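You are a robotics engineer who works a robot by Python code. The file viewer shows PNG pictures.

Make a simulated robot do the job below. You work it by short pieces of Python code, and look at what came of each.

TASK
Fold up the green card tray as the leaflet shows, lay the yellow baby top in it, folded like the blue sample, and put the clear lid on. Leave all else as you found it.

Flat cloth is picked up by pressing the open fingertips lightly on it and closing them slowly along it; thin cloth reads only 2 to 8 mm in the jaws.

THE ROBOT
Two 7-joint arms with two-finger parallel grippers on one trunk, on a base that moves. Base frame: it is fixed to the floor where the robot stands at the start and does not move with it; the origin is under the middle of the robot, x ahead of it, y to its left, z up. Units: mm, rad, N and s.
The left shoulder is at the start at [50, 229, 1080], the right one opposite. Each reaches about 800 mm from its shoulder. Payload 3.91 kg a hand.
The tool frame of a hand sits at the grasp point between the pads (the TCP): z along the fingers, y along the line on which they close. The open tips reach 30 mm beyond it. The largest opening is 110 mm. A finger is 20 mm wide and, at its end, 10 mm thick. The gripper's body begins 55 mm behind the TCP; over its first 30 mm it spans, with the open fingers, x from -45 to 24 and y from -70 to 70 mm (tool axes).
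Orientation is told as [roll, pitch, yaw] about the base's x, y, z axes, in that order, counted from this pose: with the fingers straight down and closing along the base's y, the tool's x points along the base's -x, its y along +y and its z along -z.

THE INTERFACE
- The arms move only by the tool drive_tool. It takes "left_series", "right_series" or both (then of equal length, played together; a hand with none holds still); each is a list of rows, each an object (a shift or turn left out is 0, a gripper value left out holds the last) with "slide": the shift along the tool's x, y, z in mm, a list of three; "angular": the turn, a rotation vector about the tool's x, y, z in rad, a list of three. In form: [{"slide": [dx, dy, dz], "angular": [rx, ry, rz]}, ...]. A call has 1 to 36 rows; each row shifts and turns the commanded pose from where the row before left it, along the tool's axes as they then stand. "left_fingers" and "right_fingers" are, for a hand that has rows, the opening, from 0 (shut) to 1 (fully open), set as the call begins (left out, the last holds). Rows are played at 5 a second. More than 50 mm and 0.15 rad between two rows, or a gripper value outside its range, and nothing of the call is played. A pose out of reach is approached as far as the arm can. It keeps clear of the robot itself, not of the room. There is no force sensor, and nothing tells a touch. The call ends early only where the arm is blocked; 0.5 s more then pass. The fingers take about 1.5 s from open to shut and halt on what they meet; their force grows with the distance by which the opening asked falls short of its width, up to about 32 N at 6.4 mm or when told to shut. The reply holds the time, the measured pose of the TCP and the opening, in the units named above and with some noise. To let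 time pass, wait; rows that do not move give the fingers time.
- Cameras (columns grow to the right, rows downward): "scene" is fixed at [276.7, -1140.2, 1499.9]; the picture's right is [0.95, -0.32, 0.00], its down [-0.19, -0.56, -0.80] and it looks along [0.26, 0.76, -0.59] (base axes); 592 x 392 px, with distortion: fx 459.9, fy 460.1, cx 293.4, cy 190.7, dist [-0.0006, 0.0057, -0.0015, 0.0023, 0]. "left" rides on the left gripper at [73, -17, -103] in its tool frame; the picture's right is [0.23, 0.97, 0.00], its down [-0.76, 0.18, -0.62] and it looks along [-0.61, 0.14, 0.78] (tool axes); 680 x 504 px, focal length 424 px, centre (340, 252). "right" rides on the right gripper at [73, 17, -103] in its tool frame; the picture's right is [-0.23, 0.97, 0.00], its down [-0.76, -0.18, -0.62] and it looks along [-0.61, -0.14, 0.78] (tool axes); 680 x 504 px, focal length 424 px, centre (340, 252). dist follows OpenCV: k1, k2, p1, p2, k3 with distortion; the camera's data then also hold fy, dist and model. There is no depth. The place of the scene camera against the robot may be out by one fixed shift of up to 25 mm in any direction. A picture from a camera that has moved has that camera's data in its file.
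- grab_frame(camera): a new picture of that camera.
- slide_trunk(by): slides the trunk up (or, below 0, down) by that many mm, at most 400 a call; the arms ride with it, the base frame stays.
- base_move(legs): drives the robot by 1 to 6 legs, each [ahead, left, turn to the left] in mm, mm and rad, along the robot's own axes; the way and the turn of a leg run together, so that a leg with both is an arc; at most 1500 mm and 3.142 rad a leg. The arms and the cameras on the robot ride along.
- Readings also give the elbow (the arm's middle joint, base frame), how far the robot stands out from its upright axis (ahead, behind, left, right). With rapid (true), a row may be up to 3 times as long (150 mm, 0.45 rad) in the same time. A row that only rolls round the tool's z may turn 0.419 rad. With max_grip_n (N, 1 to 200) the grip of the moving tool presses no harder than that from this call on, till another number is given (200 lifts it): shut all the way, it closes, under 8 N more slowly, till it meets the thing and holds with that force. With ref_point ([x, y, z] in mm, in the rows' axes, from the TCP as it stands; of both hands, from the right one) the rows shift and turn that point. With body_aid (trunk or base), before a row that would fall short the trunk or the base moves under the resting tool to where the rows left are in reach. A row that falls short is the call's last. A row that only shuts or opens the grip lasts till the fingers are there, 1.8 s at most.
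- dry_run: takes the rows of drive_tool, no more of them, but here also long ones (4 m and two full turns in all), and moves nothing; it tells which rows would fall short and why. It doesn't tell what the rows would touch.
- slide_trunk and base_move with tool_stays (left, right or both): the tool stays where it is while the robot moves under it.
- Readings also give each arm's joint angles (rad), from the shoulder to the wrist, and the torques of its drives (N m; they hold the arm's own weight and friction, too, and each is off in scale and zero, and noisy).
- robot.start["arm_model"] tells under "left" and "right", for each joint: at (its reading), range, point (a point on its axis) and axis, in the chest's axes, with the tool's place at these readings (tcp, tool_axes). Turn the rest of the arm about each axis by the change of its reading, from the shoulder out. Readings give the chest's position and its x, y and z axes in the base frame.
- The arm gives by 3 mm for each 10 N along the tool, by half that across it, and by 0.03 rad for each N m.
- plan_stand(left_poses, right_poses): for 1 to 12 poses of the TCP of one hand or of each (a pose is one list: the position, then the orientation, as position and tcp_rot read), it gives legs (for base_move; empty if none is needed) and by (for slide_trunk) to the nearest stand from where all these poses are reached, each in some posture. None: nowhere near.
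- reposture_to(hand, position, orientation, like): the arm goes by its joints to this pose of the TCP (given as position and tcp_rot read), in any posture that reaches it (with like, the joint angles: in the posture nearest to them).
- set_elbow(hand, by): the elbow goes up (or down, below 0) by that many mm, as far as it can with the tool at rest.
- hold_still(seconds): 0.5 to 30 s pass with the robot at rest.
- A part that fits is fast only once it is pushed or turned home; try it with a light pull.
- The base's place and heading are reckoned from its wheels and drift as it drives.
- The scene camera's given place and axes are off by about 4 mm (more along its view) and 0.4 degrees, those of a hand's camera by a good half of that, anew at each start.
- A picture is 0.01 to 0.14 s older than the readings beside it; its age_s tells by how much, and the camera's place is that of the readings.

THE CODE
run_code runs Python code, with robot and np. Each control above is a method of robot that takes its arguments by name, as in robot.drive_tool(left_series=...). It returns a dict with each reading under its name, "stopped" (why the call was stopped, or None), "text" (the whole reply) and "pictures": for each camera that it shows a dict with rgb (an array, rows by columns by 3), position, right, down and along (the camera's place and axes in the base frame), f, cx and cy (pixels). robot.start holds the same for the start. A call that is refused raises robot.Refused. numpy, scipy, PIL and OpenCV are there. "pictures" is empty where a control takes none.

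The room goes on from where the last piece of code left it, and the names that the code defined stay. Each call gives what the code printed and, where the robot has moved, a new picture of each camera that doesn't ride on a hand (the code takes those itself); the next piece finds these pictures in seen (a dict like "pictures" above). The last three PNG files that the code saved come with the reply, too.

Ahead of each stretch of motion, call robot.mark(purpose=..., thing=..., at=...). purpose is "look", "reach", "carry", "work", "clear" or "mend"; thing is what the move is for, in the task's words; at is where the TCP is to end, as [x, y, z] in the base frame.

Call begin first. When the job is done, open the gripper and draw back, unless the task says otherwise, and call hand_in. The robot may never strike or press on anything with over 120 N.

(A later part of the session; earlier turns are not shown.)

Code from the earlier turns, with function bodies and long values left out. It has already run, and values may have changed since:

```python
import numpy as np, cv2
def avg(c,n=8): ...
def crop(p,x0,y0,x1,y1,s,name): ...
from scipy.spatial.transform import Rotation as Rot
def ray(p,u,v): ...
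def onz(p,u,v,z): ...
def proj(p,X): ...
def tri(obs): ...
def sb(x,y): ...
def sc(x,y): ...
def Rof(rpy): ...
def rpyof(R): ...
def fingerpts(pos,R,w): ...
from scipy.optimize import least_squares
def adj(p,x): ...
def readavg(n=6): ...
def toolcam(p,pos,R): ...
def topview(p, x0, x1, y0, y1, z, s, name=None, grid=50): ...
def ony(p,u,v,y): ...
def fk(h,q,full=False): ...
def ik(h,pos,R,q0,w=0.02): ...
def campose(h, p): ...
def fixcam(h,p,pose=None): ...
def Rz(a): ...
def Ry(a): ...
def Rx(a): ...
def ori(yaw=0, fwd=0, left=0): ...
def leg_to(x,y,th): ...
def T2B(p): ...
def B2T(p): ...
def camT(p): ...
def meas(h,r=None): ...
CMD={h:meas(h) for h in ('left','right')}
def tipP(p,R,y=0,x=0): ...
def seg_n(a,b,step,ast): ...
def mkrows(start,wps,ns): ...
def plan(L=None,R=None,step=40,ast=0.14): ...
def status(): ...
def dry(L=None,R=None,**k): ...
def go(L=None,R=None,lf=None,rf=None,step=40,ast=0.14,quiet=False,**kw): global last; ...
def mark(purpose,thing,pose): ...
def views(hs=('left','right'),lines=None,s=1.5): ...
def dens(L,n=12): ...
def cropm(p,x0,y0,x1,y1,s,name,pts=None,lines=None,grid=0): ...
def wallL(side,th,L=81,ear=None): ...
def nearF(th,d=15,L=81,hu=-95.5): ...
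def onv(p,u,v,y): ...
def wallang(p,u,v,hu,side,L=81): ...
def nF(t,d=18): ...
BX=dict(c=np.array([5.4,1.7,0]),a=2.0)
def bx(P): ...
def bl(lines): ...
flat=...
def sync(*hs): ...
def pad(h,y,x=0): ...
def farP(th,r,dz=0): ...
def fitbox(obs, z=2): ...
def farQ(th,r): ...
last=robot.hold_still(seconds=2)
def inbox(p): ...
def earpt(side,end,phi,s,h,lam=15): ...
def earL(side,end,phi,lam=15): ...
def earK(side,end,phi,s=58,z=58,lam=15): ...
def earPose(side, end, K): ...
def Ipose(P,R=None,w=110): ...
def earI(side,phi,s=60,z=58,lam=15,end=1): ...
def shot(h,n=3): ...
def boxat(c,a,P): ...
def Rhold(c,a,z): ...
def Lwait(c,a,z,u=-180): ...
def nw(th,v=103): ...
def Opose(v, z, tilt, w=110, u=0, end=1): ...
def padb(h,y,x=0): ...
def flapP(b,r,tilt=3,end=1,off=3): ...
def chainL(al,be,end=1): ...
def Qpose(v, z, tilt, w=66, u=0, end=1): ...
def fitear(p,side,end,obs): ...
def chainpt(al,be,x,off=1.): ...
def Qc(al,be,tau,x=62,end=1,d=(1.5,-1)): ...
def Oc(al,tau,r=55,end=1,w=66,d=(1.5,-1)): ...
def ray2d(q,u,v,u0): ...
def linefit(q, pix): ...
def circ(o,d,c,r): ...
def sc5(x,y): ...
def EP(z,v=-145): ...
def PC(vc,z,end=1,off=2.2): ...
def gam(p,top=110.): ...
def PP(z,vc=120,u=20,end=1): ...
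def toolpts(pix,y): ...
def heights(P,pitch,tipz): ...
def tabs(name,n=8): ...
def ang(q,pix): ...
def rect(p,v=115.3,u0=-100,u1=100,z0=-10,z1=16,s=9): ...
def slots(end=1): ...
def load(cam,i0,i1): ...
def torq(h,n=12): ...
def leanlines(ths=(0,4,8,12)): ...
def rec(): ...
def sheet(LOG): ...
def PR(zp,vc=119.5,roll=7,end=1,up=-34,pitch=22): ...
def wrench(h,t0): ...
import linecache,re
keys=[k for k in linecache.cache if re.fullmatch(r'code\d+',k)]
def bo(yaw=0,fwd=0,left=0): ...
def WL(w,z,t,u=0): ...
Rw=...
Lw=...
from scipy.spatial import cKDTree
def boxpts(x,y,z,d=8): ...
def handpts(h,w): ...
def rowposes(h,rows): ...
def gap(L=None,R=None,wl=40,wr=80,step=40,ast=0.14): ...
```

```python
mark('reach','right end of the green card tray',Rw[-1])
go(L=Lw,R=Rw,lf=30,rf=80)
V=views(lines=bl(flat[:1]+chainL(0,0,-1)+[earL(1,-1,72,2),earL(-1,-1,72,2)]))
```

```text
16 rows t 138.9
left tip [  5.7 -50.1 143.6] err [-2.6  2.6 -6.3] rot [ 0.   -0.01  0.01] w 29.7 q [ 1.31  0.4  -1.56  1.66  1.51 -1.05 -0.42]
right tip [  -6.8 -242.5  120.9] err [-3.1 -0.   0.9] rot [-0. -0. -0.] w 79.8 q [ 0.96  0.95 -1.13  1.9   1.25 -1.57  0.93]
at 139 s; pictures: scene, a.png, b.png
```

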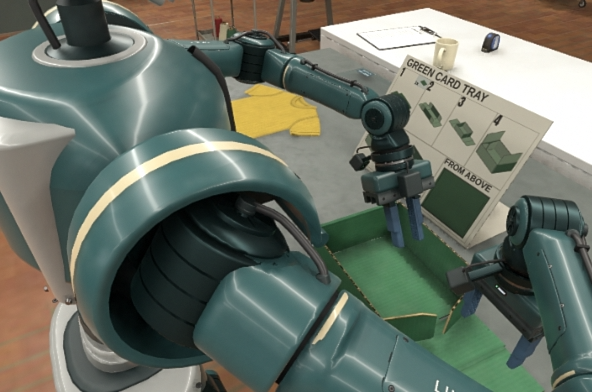

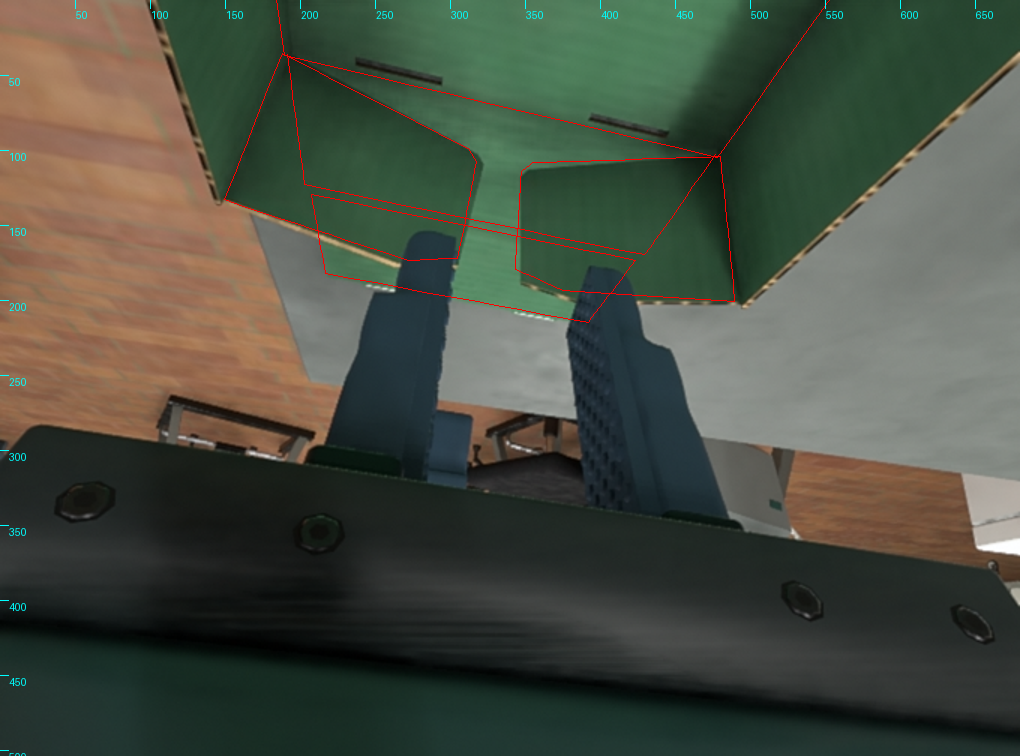

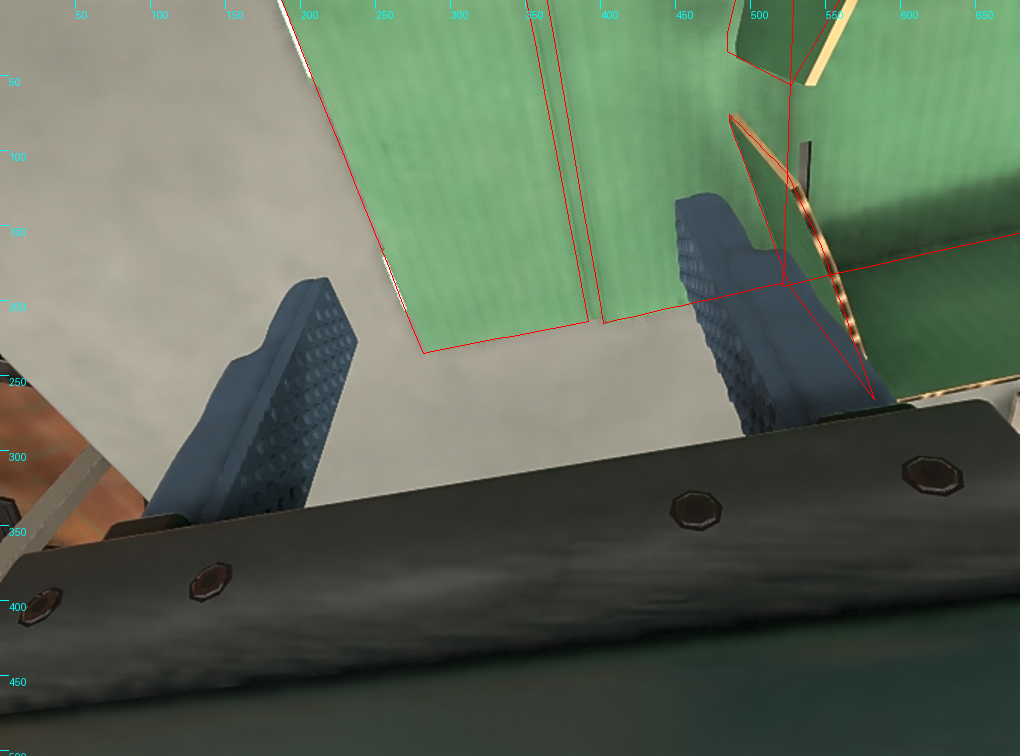

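```python
p_,R_=meas('left'); CMD['left']=(p_+[1,0.5,0],R_)
Lw=[WL(120,135,20,1),WL(168,100,10,1),WL(176,55,8,1),WL(174,16,9,1),WL(150,13,18,1),WL(125,12,27,1),WL(104,13,35,1)]
Rw=[Opose(340,112,3,w=80,end=-1,u=2),Opose(352,70,3,w=80,end=-1,u=2),Opose(335,35,3,w=80,end=-1,u=2),Opose(306,15,3,w=80,end=-1,u=2)]
print(gap(Lw,Rw,30,80,step=30)); 
n1=gap(Lw[:4],Rw[:2],30,80,step=35); n2=n1; print(n1)
```

```text
[111, 93, 76, 67, 58, 40, 39, 36, 41, 39, 53, 65, 74, 83, 101]
[111, 93, 76, 56, 38, 36, 33, 40, 46]
at 139 s; pictures: none, as the robot has not moved
```

```python
mark('work','right ears of the green card tray',Lw[-1])
go(L=Lw,R=Rw,step=30)
V=views(lines=bl(flat[:1]+chainL(0,0,-1)))
S1=shot('scene',6); cropm(S1,310,190,560,392,5,'c.png',lines=bl(flat[:1]),grid=20)
```

```text
15 rows t 142.4
left tip [   3.8 -113.1   14.8] err [-1.5 -1.4  1.8] rot [ 0. -0. -0.] w 29.4 q [ 1.06  0.19 -1.63  1.28  1.49 -0.77 -0.66]
right tip [  -4.3 -275.7   17.9] err [-0.7 -2.1  0.8] rot [-0. -0. -0.] w 79.8 q [ 0.82  0.94 -1.22  1.71  1.14 -1.32  0.79]
at 142 s; pictures: scene, a.png, b.png, c.png
```

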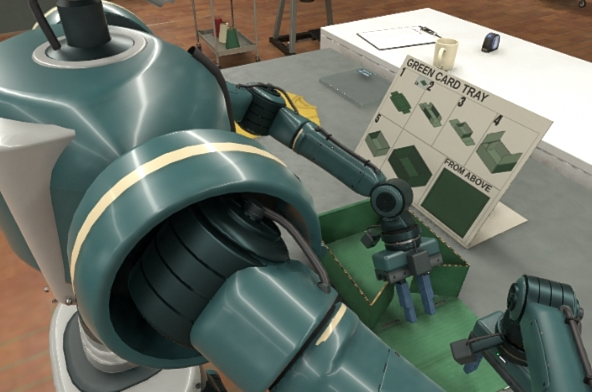

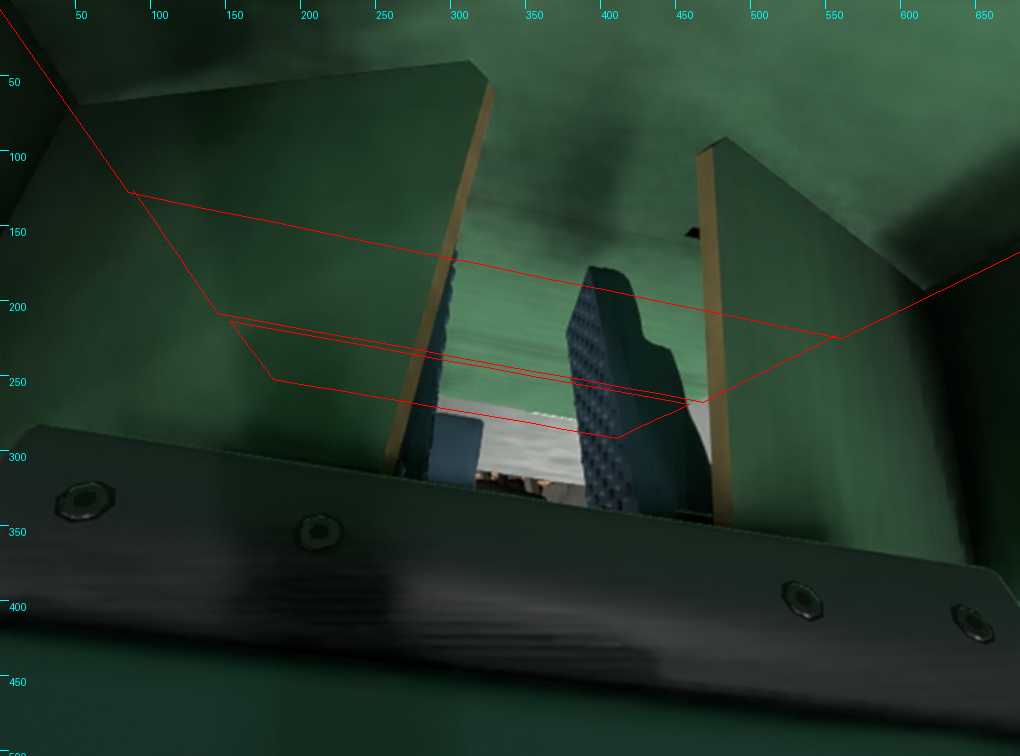

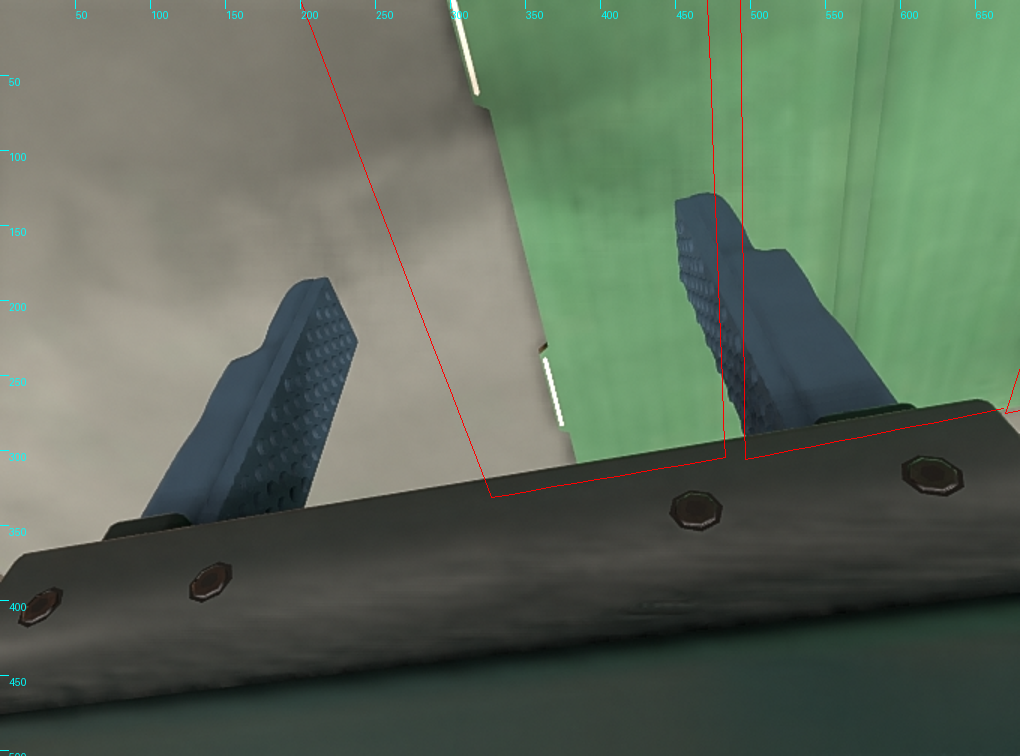

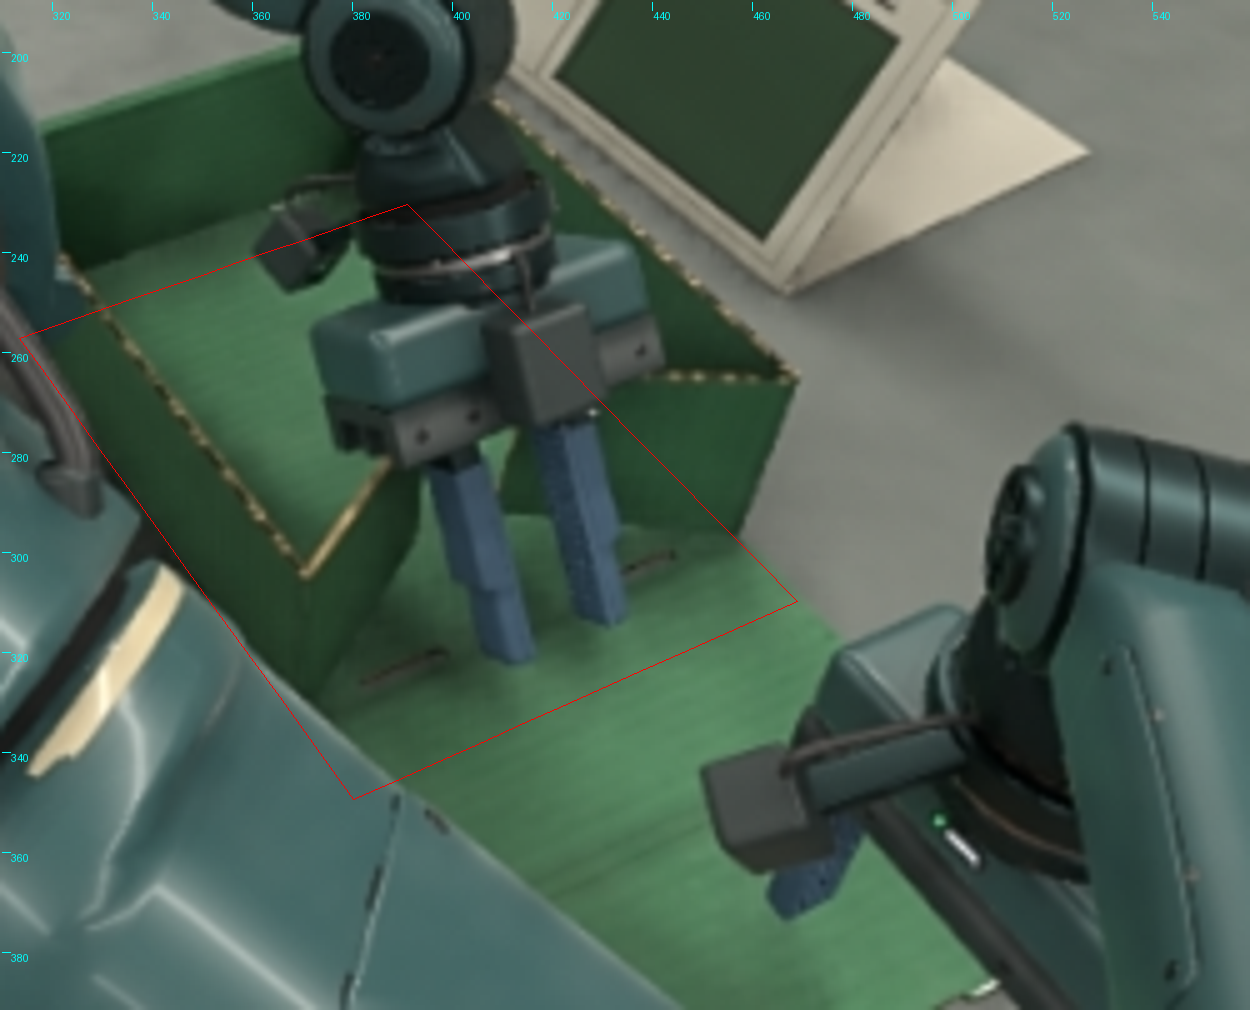

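```python
pl,pr=V['left'],V['right']
fitbox([(pr,318.7,62.7,(-37.5,-295.3)),(pr,363.3,238.7,(37.5,-295.3)),(pr,375.3,284,(65,-295.3)),(pl,53,70,(-97,-119.5)),(pl,616,193,(97,-119.5))])
print(padb('left',0,10),padb('left',0,-10),padb('right',-40),padb('right',40))
print(onz(inbox(pl),457,155,2),onz(inbox(pr),567,50,2),onz(inbox(pr),587,50,2),onz(inbox(pr),335,110,2))
cropm(pl,0,0,680,504,1.5,'a.png',lines=bl(flat[:1]+chainL(0,0,-1)+[earL(1,-1,115,3),earL(-1,-1,112,3)]),grid=50)
cropm(pr,0,0,680,504,1.5,'b.png',lines=bl(flat[:1]+chainL(0,0,-1)),grid=50)
```

```text
box [11.94 23.16] -3.45 res [[-0.4, -0.8], [0.5, -0.8], [0.4, -1.0], [-2.2, 1.8], [1.6, 0.9]]
[   0.1 -128.3    9.1] [   0.1 -144.7   20.5] [   1.7 -339.3   15.9] [   1.9 -259.4   20. ]
[  33.34 -118.8     2.  ] [ -20.95 -213.73    2.  ] [ -19.3  -207.12    2.  ] [ -20.68 -293.01    2.  ]
at 142 s; pictures: a.png, b.png
```

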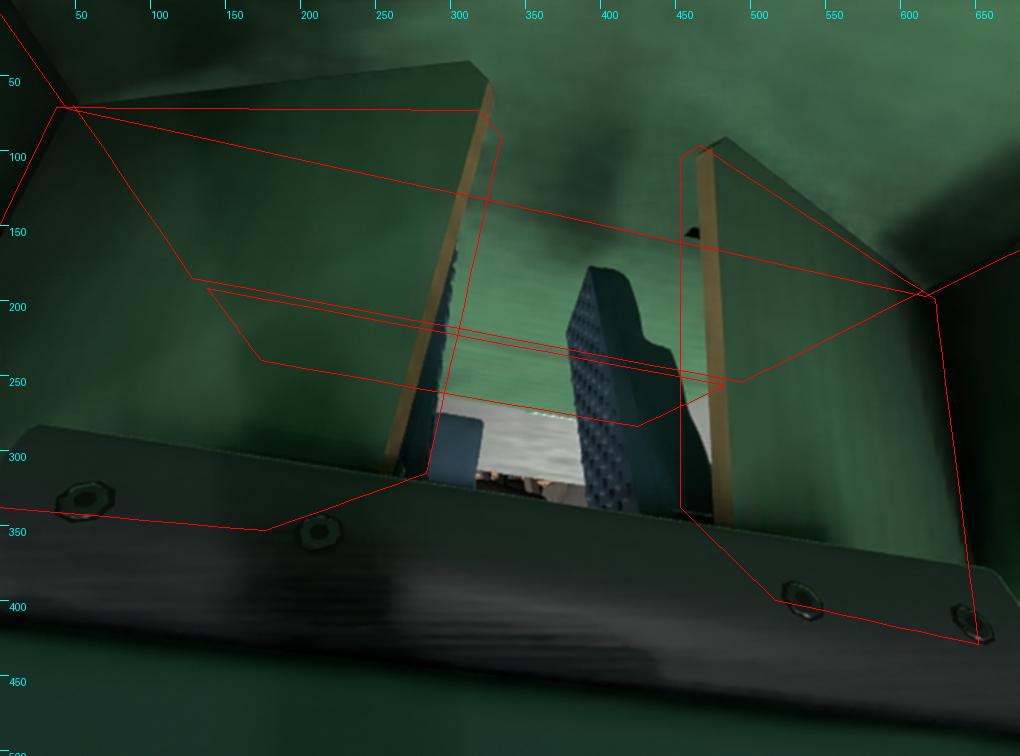

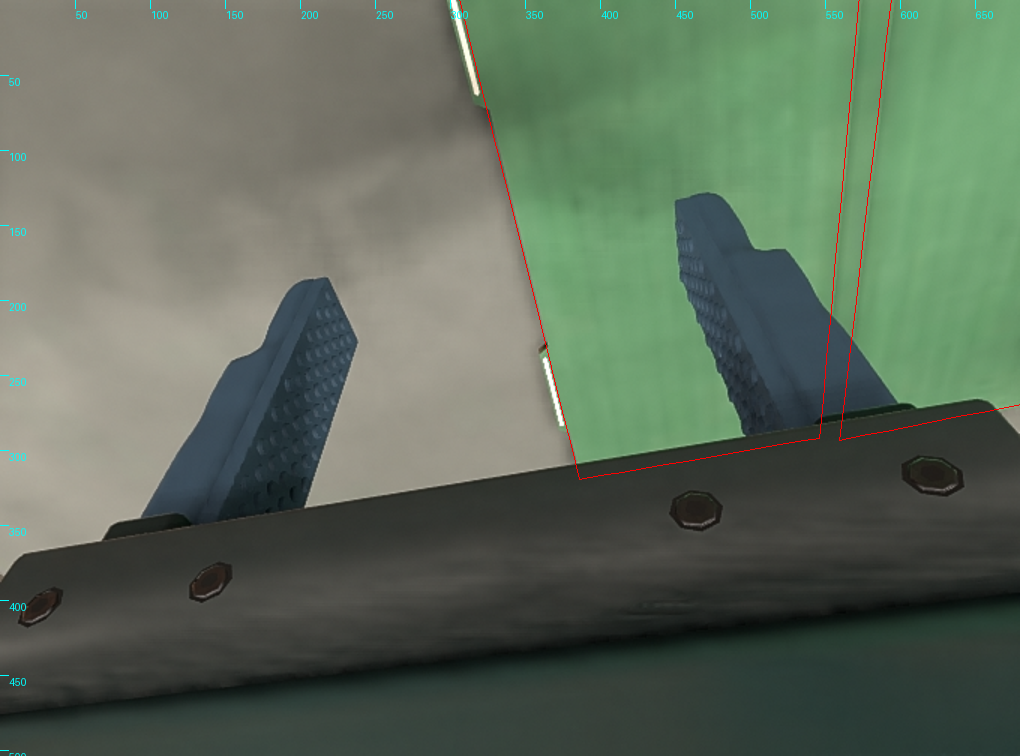

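```python
def WC(w,z,t,u=1.5): return tipP(bx([u,-w,z]),bo(-90,0,-t),x=10)
Lw=[WC(111,8,23),WC(100,5,14),WC(100,-4,14),WC(100,-7,23),WC(100,-9,32)]
Rw=[Opose(312,10,3,w=80,end=-1,u=2),Opose(301,-2.5,3,w=80,end=-1,u=2)]
print(gap(Lw,Rw,30,80,step=14))
T0L=np.array(last['left_joint torques']); T0R=np.array(last['right_joint torques'])
mark('work','floor of the green card tray',Lw[-1])
go(L=Lw,R=Rw,step=14)
print(padb('left',0,10),padb('right',-40),padb('right',40),wrench('left',T0L),wrench('right',T0R))
V=views(lines=bl(flat[:1]+chainL(0,0,-1)))
```

```text
[100, 93, 85, 78, 74, 78, 83, 88, 92]
9 rows t 144.8
left tip [  4.7 -86.6   7.8] err [-2.2 -1.3 11.5] rot [-0.   -0.   -0.01] w 29.9 q [ 1.07  0.24 -1.65  1.31  1.48 -0.8  -0.67]
right tip [  -4.6 -238.8    2.1] err [-2.9 -1.1  2.5] rot [-0.01 -0.   -0.  ] w 79.8 q [ 0.8   0.84 -1.24  1.68  1.08 -1.33  0.87]
[  -0.5 -101.6    2.5] [  -0.8 -302.5    0.3] [  -0.5 -222.5    4. ] [-3.4  1.8 18. ] [-2.8 -4.6  3.6]
at 145 s; pictures: scene, a.png, b.png
```

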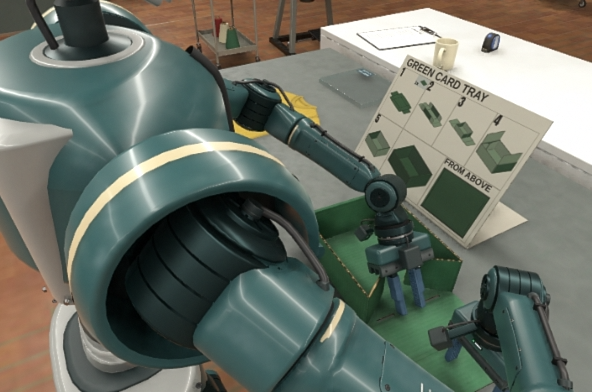

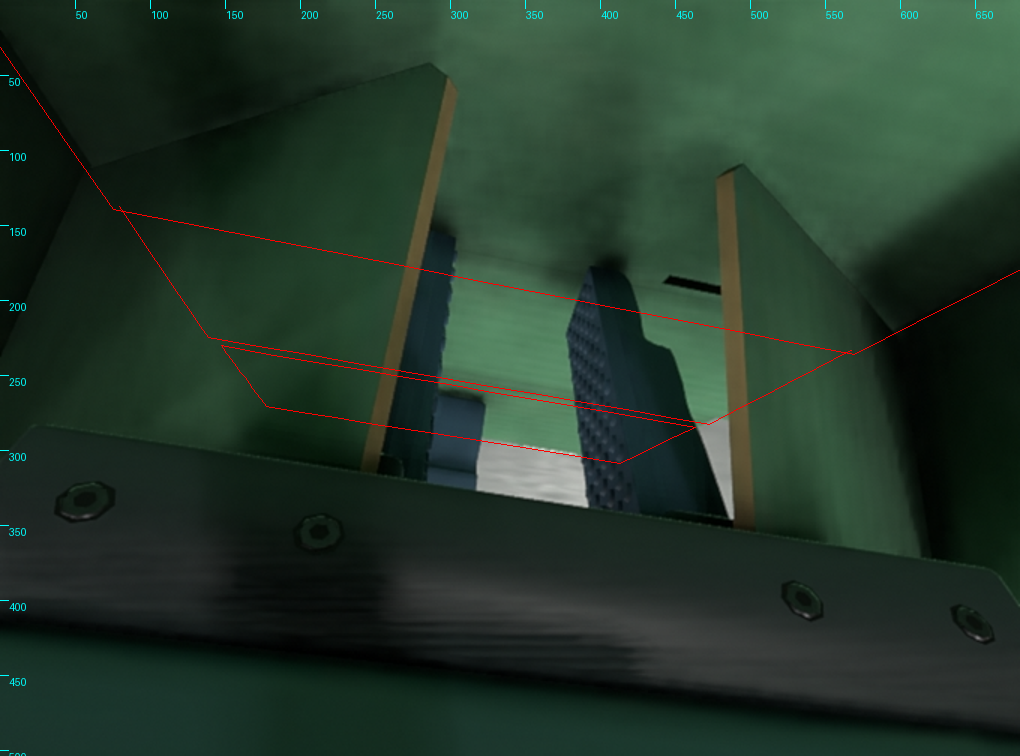

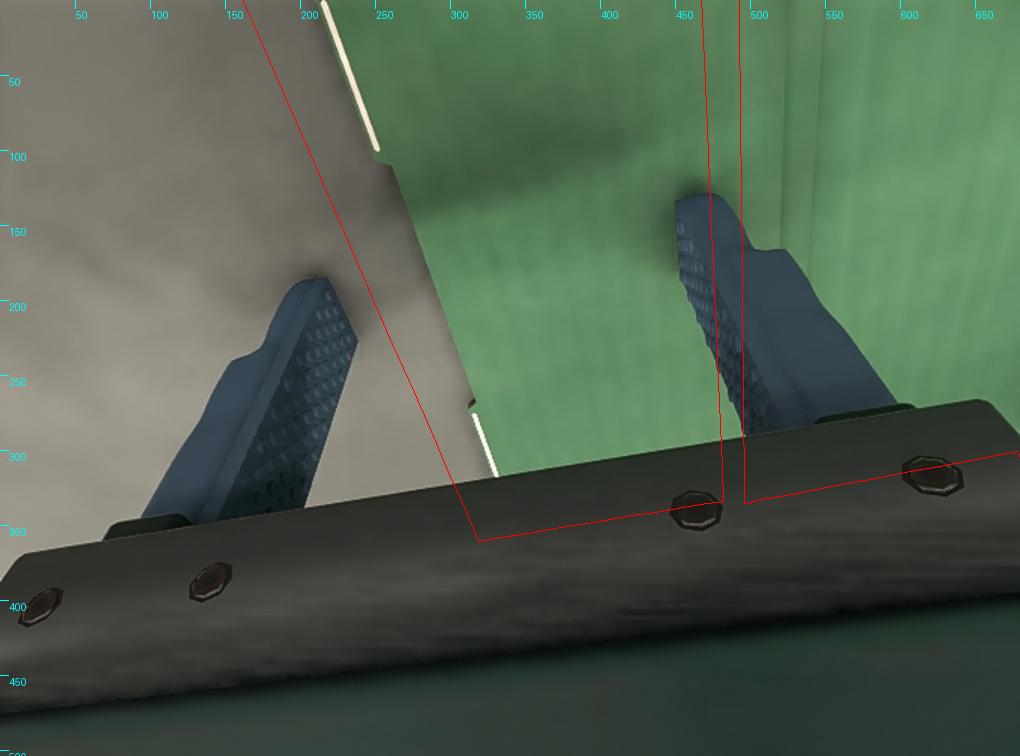

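```python
pl,pr=V['left'],V['right']
fitbox([(pr,251.3,100,(-37.5,-295.3)),(pr,316,276,(37.5,-295.3)),(pr,215.3,2,(-65,-295.3)),(pl,61,111,(-97,-119.5)),(pl,443,185,(33.3,-116.5))])
print('edge',onz(inbox(pr),280,165,2),'pad',padb('right',-40),'left corner',padb('left',0,10))
e_=-onz(inbox(pr),280,165,2)[1]-293.5
def fR(b,r,tilt=3):
    t=np.radians(b); return Opose(209.5+e_+r*np.cos(t),-0.4+r*np.sin(t),tilt,w=80,u=3,end=-1)
go(R=[Opose(296,-2.2,3,w=80,u=3,end=-1),Opose(288+e_,-2,3,w=80,u=3,end=-1)],step=8); print(padb('right',-40),wrench('right',T0R))
arc=[fR(1,78),fR(4,77.6),fR(9,77.2),fR(15,77),fR(22,76.8),fR(30,76.5)]
mark('work','right end flap of the green card tray',arc[-1])
go(R=arc,step=12); print(padb('right',-40),wrench('right',T0R))
V=views(lines=bl(flat[:1]+chainL(0,30,-1)))
```

```text
box [13.67 37.48] -3.79 res [[0.1, -1.0], [0.6, -1.4], [-0.5, -0.8], [-0.7, 1.7], [0.5, 1.5]]
edge [ -14.75 -292.64    2.  ] pad [   0.2 -316.9    0.3] left corner [  -0.7 -116.     2.5]
5 rows t 146.1
left tip [  4.7 -86.6   7.8] err [-2.2 -1.3 11.5] rot [-0.   -0.   -0.01] w 29.9 q [ 1.06  0.24 -1.65  1.31  1.48 -0.8  -0.67]
right tip [  -3.2 -214.5    1.9] err [-3.5 -4.6  1.8] rot [-0.01  0.   -0.01] w 80.9 q [ 0.81  0.78 -1.24  1.67  1.05 -1.37  0.92]
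[  -0.4 -292.4    0.4] [ -7.8 -16.6   5.7]
6 rows t 147.7
left tip [  4.8 -86.6   7.8] err [-2.1 -1.4 11.5] rot [-0.   -0.   -0.01] w 29.9 q [ 1.06  0.24 -1.65  1.31  1.48 -0.79 -0.67]
right tip [  -2.9 -204.1   42.3] err [-4.  -6.4  2.4] rot [-0.02  0.   -0.  ] w 81.6 q [ 0.87  0.78 -1.22  1.75  1.09 -1.47  0.97]
[  -0.8 -282.1   41. ] [ -6.4 -25.1   6.7]
at 148 s; pictures: scene, a.png, b.png
```

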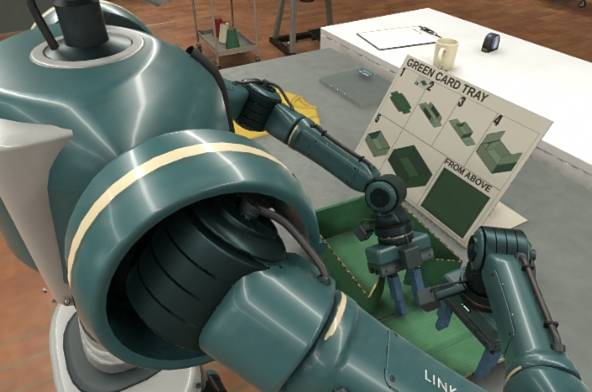

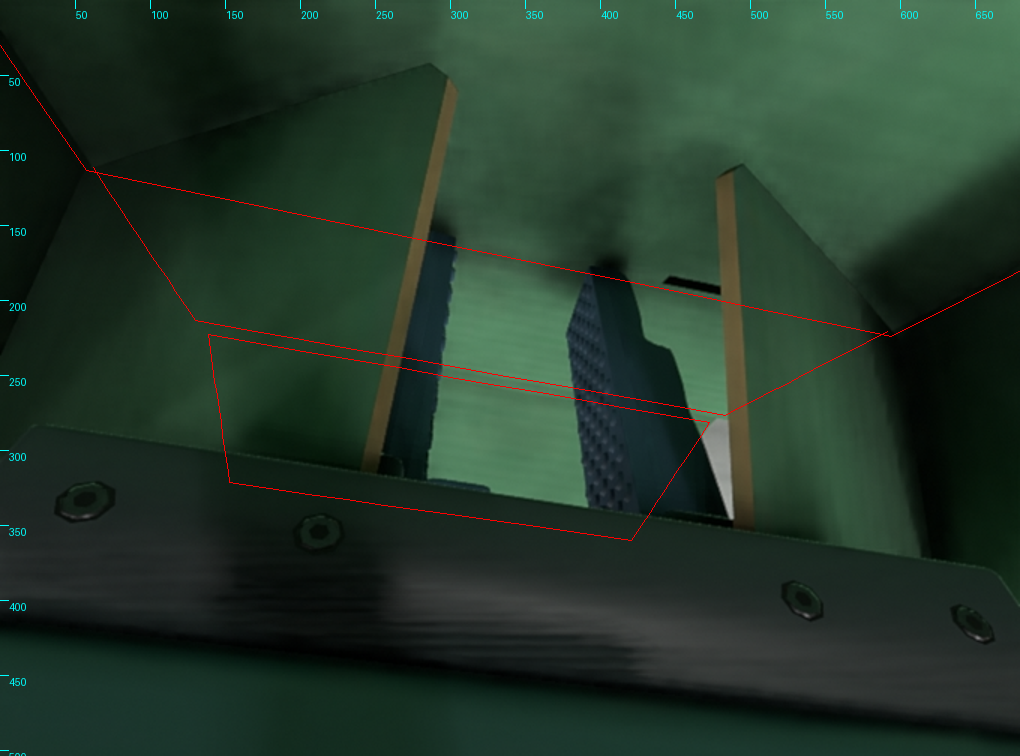

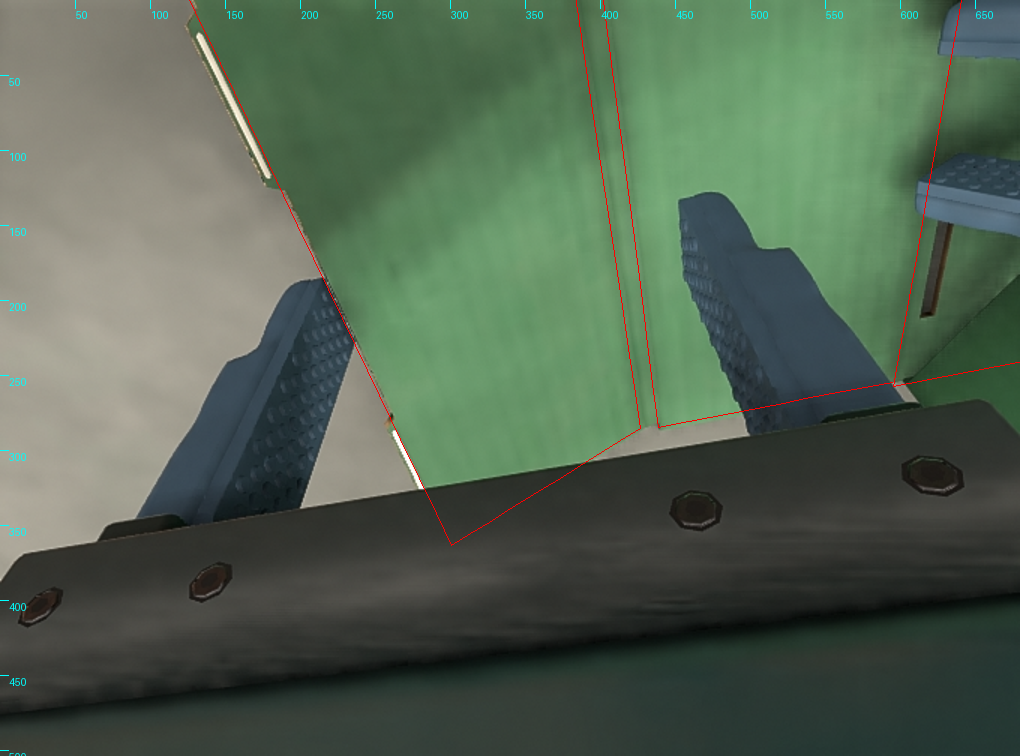

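```python
arc=[fR(42,79,10),fR(55,77,18),fR(70,72,25),fR(88,69,30),fR(105,68,33),fR(118,67,33)]
bk=[fR(95,68,32),fR(70,70,30),fR(50,77,28)]
def QR(v,z,t,w=66): return Qpose(v,z,t,w=w,u=3,end=-1)
rd=[QR(228,101,27),QR(270,90,28),QR(268,60,29)]
print(gap(None,arc+bk+rd,30,80,step=25))
```

```text
[60, 51, 38, 25, 11, 1, 8, 21, 31, 42, 52, 63, 84, 106, 126, 147, 147, 144]
at 148 s; pictures: none, as the robot has not moved
```

```python
def fR(b,r,tilt=3,w=80):
    t=np.radians(b); return Opose(209.5+e_+r*np.cos(t),-0.4+r*np.sin(t),tilt,w=w,u=3,end=-1)
def gp(Lp,Rp,wl,wr):
    A,B=handpts('left',wl),handpts('right',wr); a=Lp[0]+A@Lp[1].T; b=Rp[0]+B@Rp[1].T
    d,i=cKDTree(a).query(b); k=d.argmin(); return int(d[k]),A[i[k]].round(),B[k].round()
for P,w in [(fR(70,72,25),80),(fR(82,70,29),80),(fR(100,68,33,36),36),(fR(118,67,33,36),36),(fR(118,67,40,36),36)]: print(gp(meas('left'),P,30,w))
```

```text
(34, array([-45.,   4., -55.]), array([ 0., 50., 30.]))
(23, array([-45.,   4., -55.]), array([ 0., 50., 30.]))
(42, array([-45.,   4., -55.]), array([ 0., 28., 30.]))
(28, array([-45.,   4., -55.]), array([ 0., 28., 25.]))
(28, array([-45.,   4., -55.]), array([ 0., 28., 30.]))
at 148 s; pictures: none, as the robot has not moved
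```

```python
mark('work','right end flap of the green card tray',fR(118,67,33,36))
go(R=[fR(42,79,10),fR(55,77,18),fR(74,72,26)],step=25,quiet=True)
go(R=[fR(84,70,29,62),fR(96,69,31,42),fR(108,68,33,36),fR(119,67,33,36)],rf=36,step=22)
Va=shot('right'); cropm(Va,0,0,680,504,1.5,'c.png',lines=bl(chainL(0,119,-1)),grid=50)
mark('reach','right end wall of the green card tray',rd[-1])
go(R=[fR(95,68,32,36),fR(72,72,30,36)],step=35,quiet=True)
go(R=[QR(222,98,28,50),QR(268,92,28),QR(270,62,29)],rf=66,step=32)
V=views(lines=bl(flat[:1]+chainL(0,57,-1)))
```

```text
4 rows t 150.0
left tip [  4.9 -86.5   7.8] err [-2.1 -1.3 11.5] rot [-0. -0. -0.] w 29.9 q [ 1.06  0.24 -1.65  1.31  1.48 -0.79 -0.66]
right tip [   2.2 -124.9   70.7] err [-3.9 -1.3  2.8] rot [-0.01 -0.   -0.  ] w 36.4 q [ 0.73  0.83 -1.05  1.76  1.42 -1.1   0.76]
5 rows t 153.4
left tip [  4.9 -86.6   7.8] err [-2.1 -1.4 11.5] rot [-0. -0. -0.] w 29.9 q [ 1.06  0.24 -1.65  1.31  1.48 -0.79 -0.66]
right tip [  -6.5 -272.8   42.8] err [-2.8 -3.   1.7] rot [-0. -0. -0.] w 65.9 q [ 0.61  1.07 -0.96  1.62  1.62 -1.11  0.37]
at 153 s; pictures: scene, c.png, a.png, b.png
```

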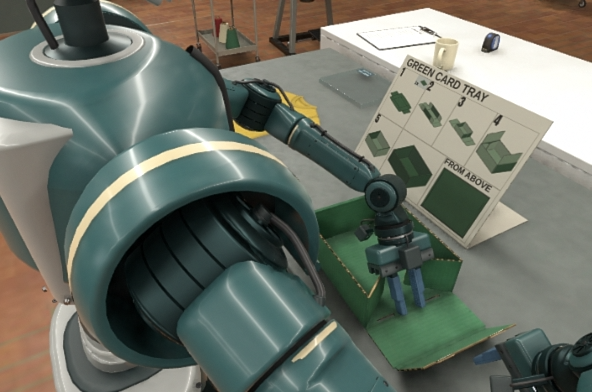

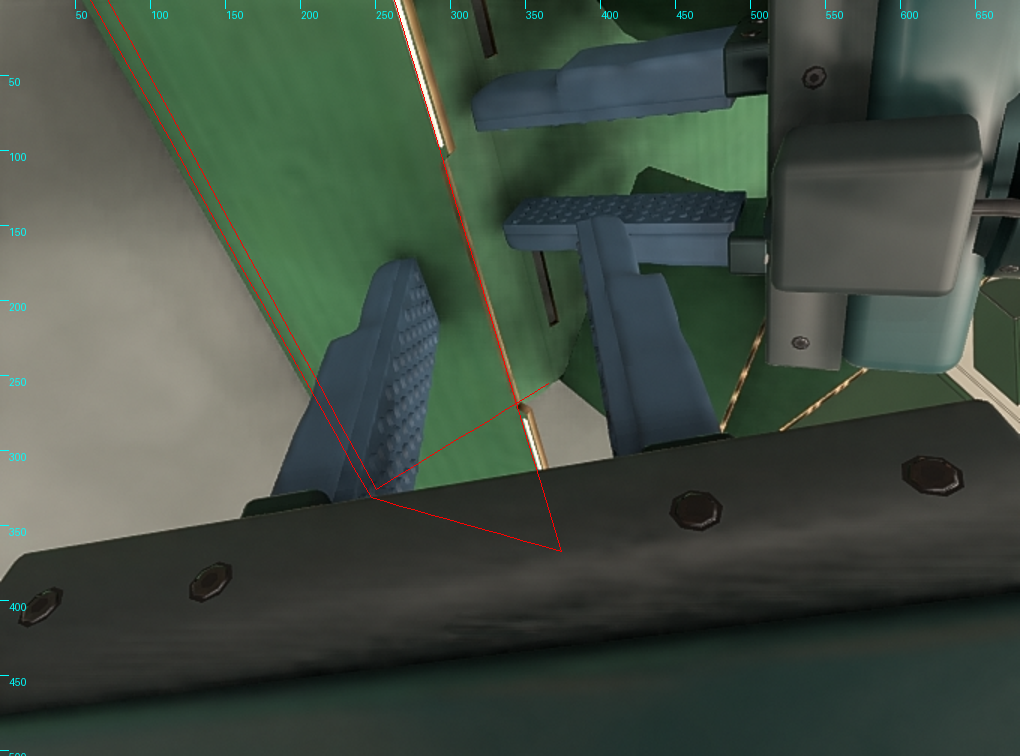

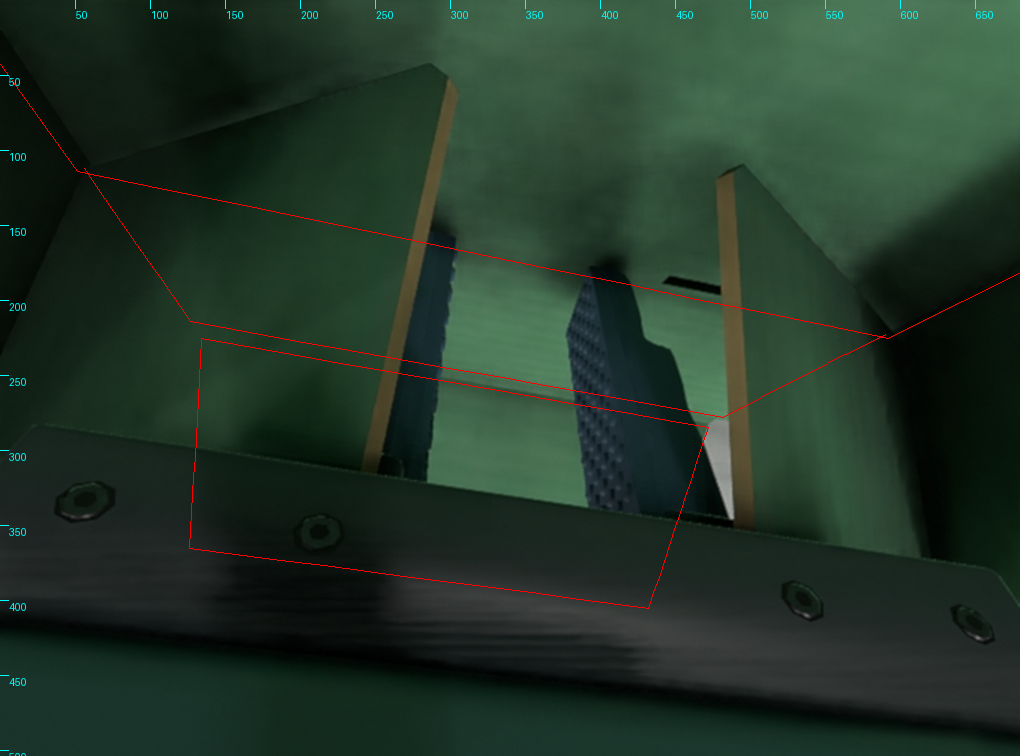

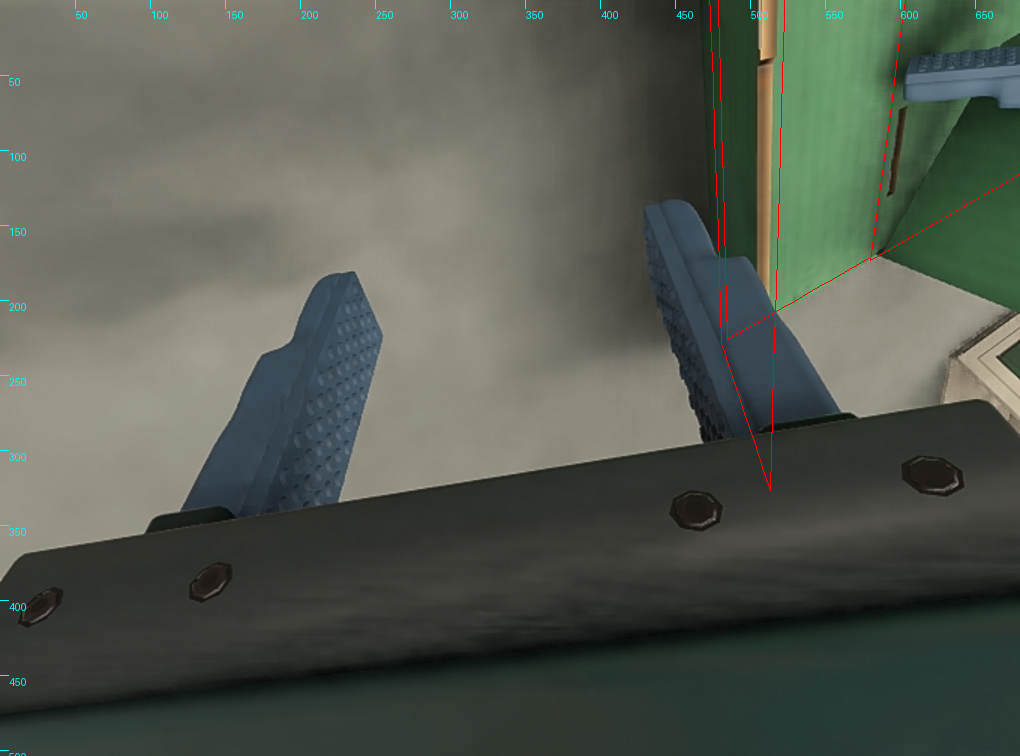

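```python
def QcR(al,be,tau): return Qc(al,be,tau,end=-1,d=(-2,-2))
def OcR(al,tau,r=55,w=66,d=(-1.5,-1.5)): return Oc(al,tau,r=r,end=-1,w=w,d=d)
pa=[QR(256,51,28),QcR(4,56,29),QcR(10,60,33),QcR(20,68,42),QcR(32,73,54),QcR(43,77,67)]
dry(R=pa+[OcR(53,64,57),OcR(66,52),OcR(76,41),OcR(84,28),OcR(87,14),OcR(88,2,52)],step=25)
print(gap(None,pa,30,66,step=25))
mark('work','right end wall of the green card tray',pa[-1])
go(R=pa,step=25)
print(padb('right',-33),padb('right',43))
V=views(lines=bl(flat[:1]+chainL(43,77,-1)))
S1=shot('scene',6); cropm(S1,310,190,560,392,5,'c.png',lines=bl(chainL(43,77,-1)),grid=20)
```

```text
21 rows
right hand would fall short: row 20, 21 (row 20: the arm would meet the other arm; short by 7.0 mm and 0.105 rad; the last pose is in reach with the trunk moved by -150.0 mm; with body_aid the robot looks for a place from which the rows are in reach)
[134, 122, 114, 102, 90, 77, 65, 53, 43]
9 rows t 155.6
left tip [  5.  -86.6   7.8] err [-2.  -1.4 11.5] rot [-0. -0. -0.] w 29.9 q [ 1.07  0.24 -1.65  1.31  1.48 -0.79 -0.66]
right tip [   2.1 -137.9   75.2] err [-3.3 -4.3  1.2] rot [-0. -0. -0.] w 66.4 q [ 0.42  0.82 -0.78  1.47  2.14 -1.02 -0.04]
[   0.1 -188.8   44.9] [  -0.2 -158.8  114.8]
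at 156 s; pictures: scene, a.png, b.png, c.png
```

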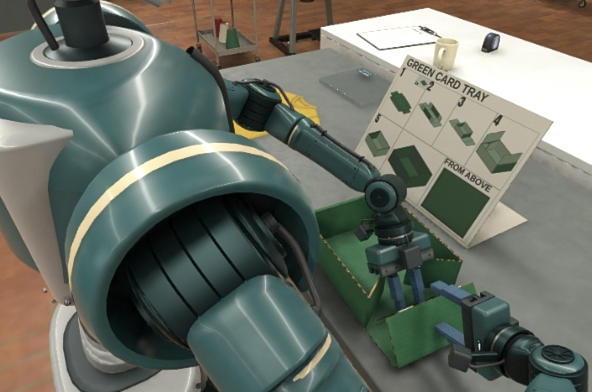

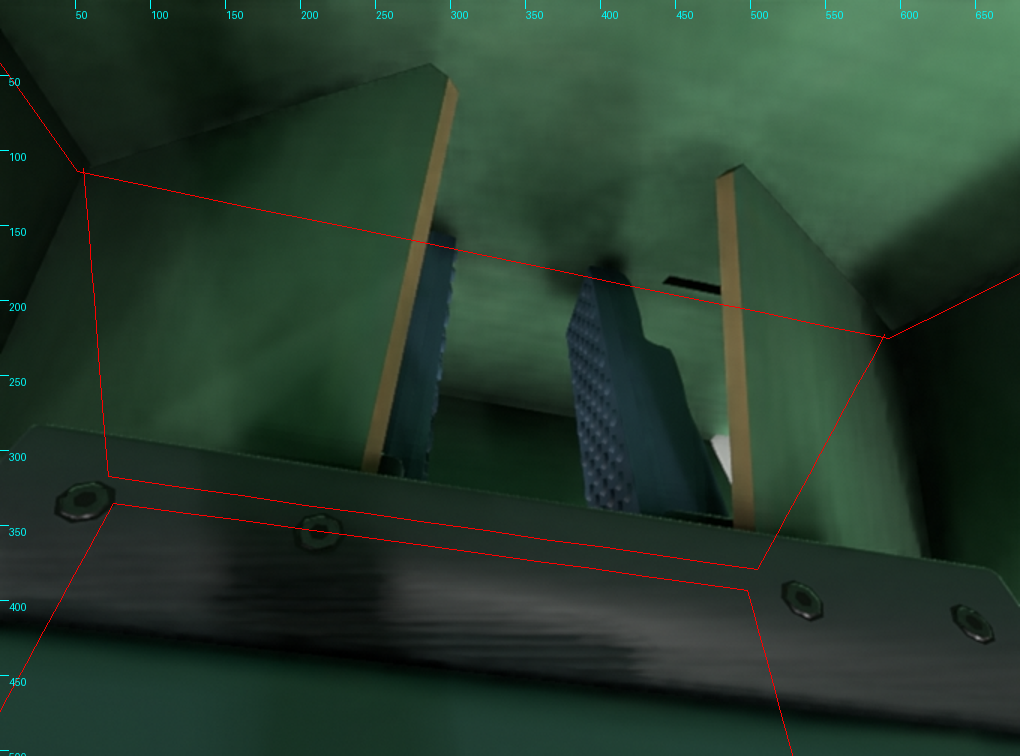

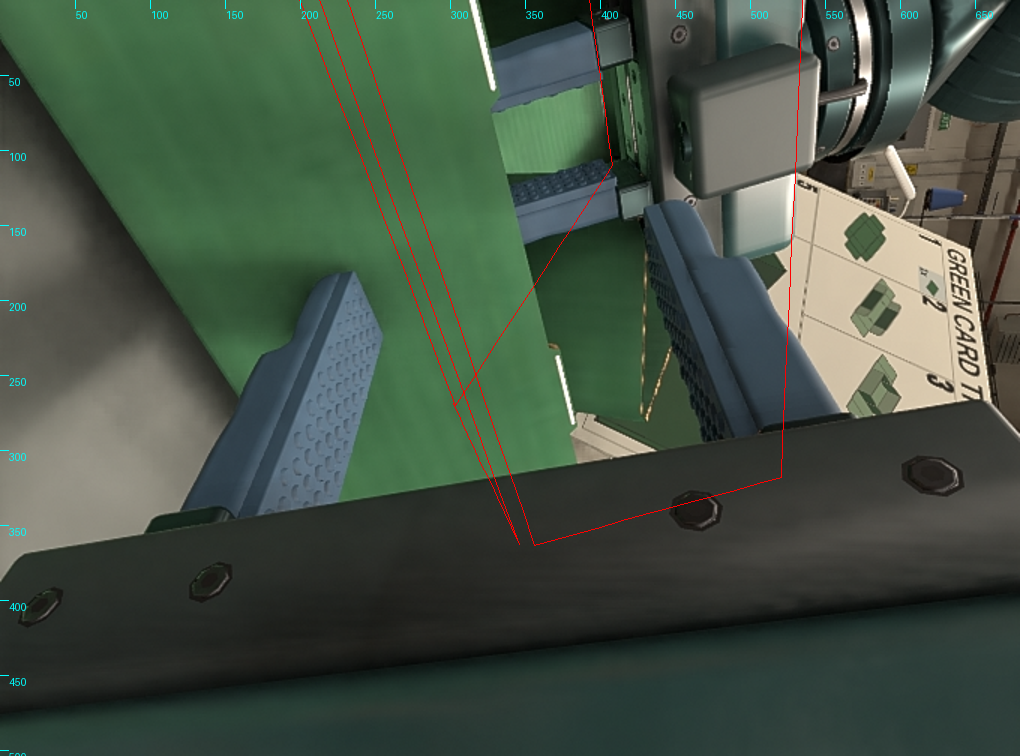

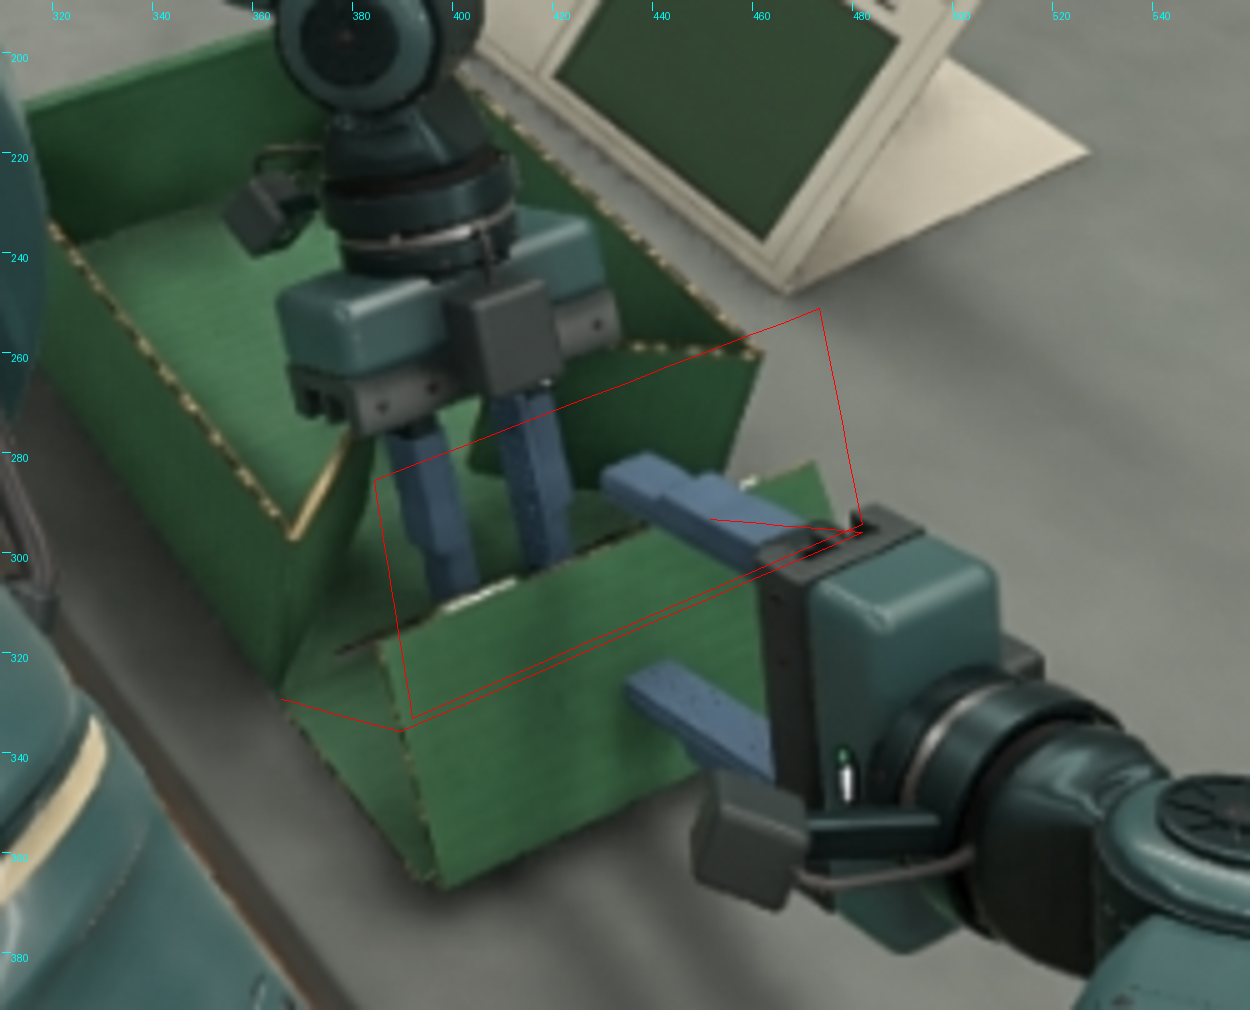

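```python
def s5(x,y): return 310+(x+.5)/5-.5,190+(y+.5)/5-.5
q=inbox(S1); print(ray2d(q,*s5(437,887),-95),ray2d(q,*s5(381,643),-91),ray2d(q,*s5(815,462),91),ray2d(q,*s5(283,700),-98))
qr=inbox(V['right']); ql=inbox(V['left'])
def fitchain(obs,x0=(8,108)):
    def res(x):
        L=chainL(x[0],x[1],-1); out=[]
        for q,px,py,kind in obs:
            a,b={'edge':(L[1][1],L[1][2]),'f2':(L[1][0],L[1][3]),'f1':(L[0][1],L[0][2])}[kind]
            o,d=ray(q,px,py); A=np.array(a)[1:]-o[1:]; dd=d[1:]/np.linalg.norm(d[1:]); out.append(A[0]*dd[1]-A[1]*dd[0])
        return out
    s=least_squares(res,x0); print('alpha,beta',s.x.round(1),s.fun.round(1)); return s.x
AB=fitchain([(qr,345,130,'edge'),(ql,340,268,'f1'),(q,*s5(381,643),'edge'),(q,*s5(441,887),'f2')])
print(chainpt(*AB,42),chainpt(*AB,35))
```

```text
[ -95.   -212.09    9.28] [ -91.   -161.32   72.95] [  91.   -162.06   74.57] [ -98.   -125.43    3.67]
alpha,beta [  3.3 119.6] [-1.5 -3.8  0.2 -4.2]
[189.05  44.79] [192.86  38.91]
at 156 s; pictures: none, as the robot has not moved
```

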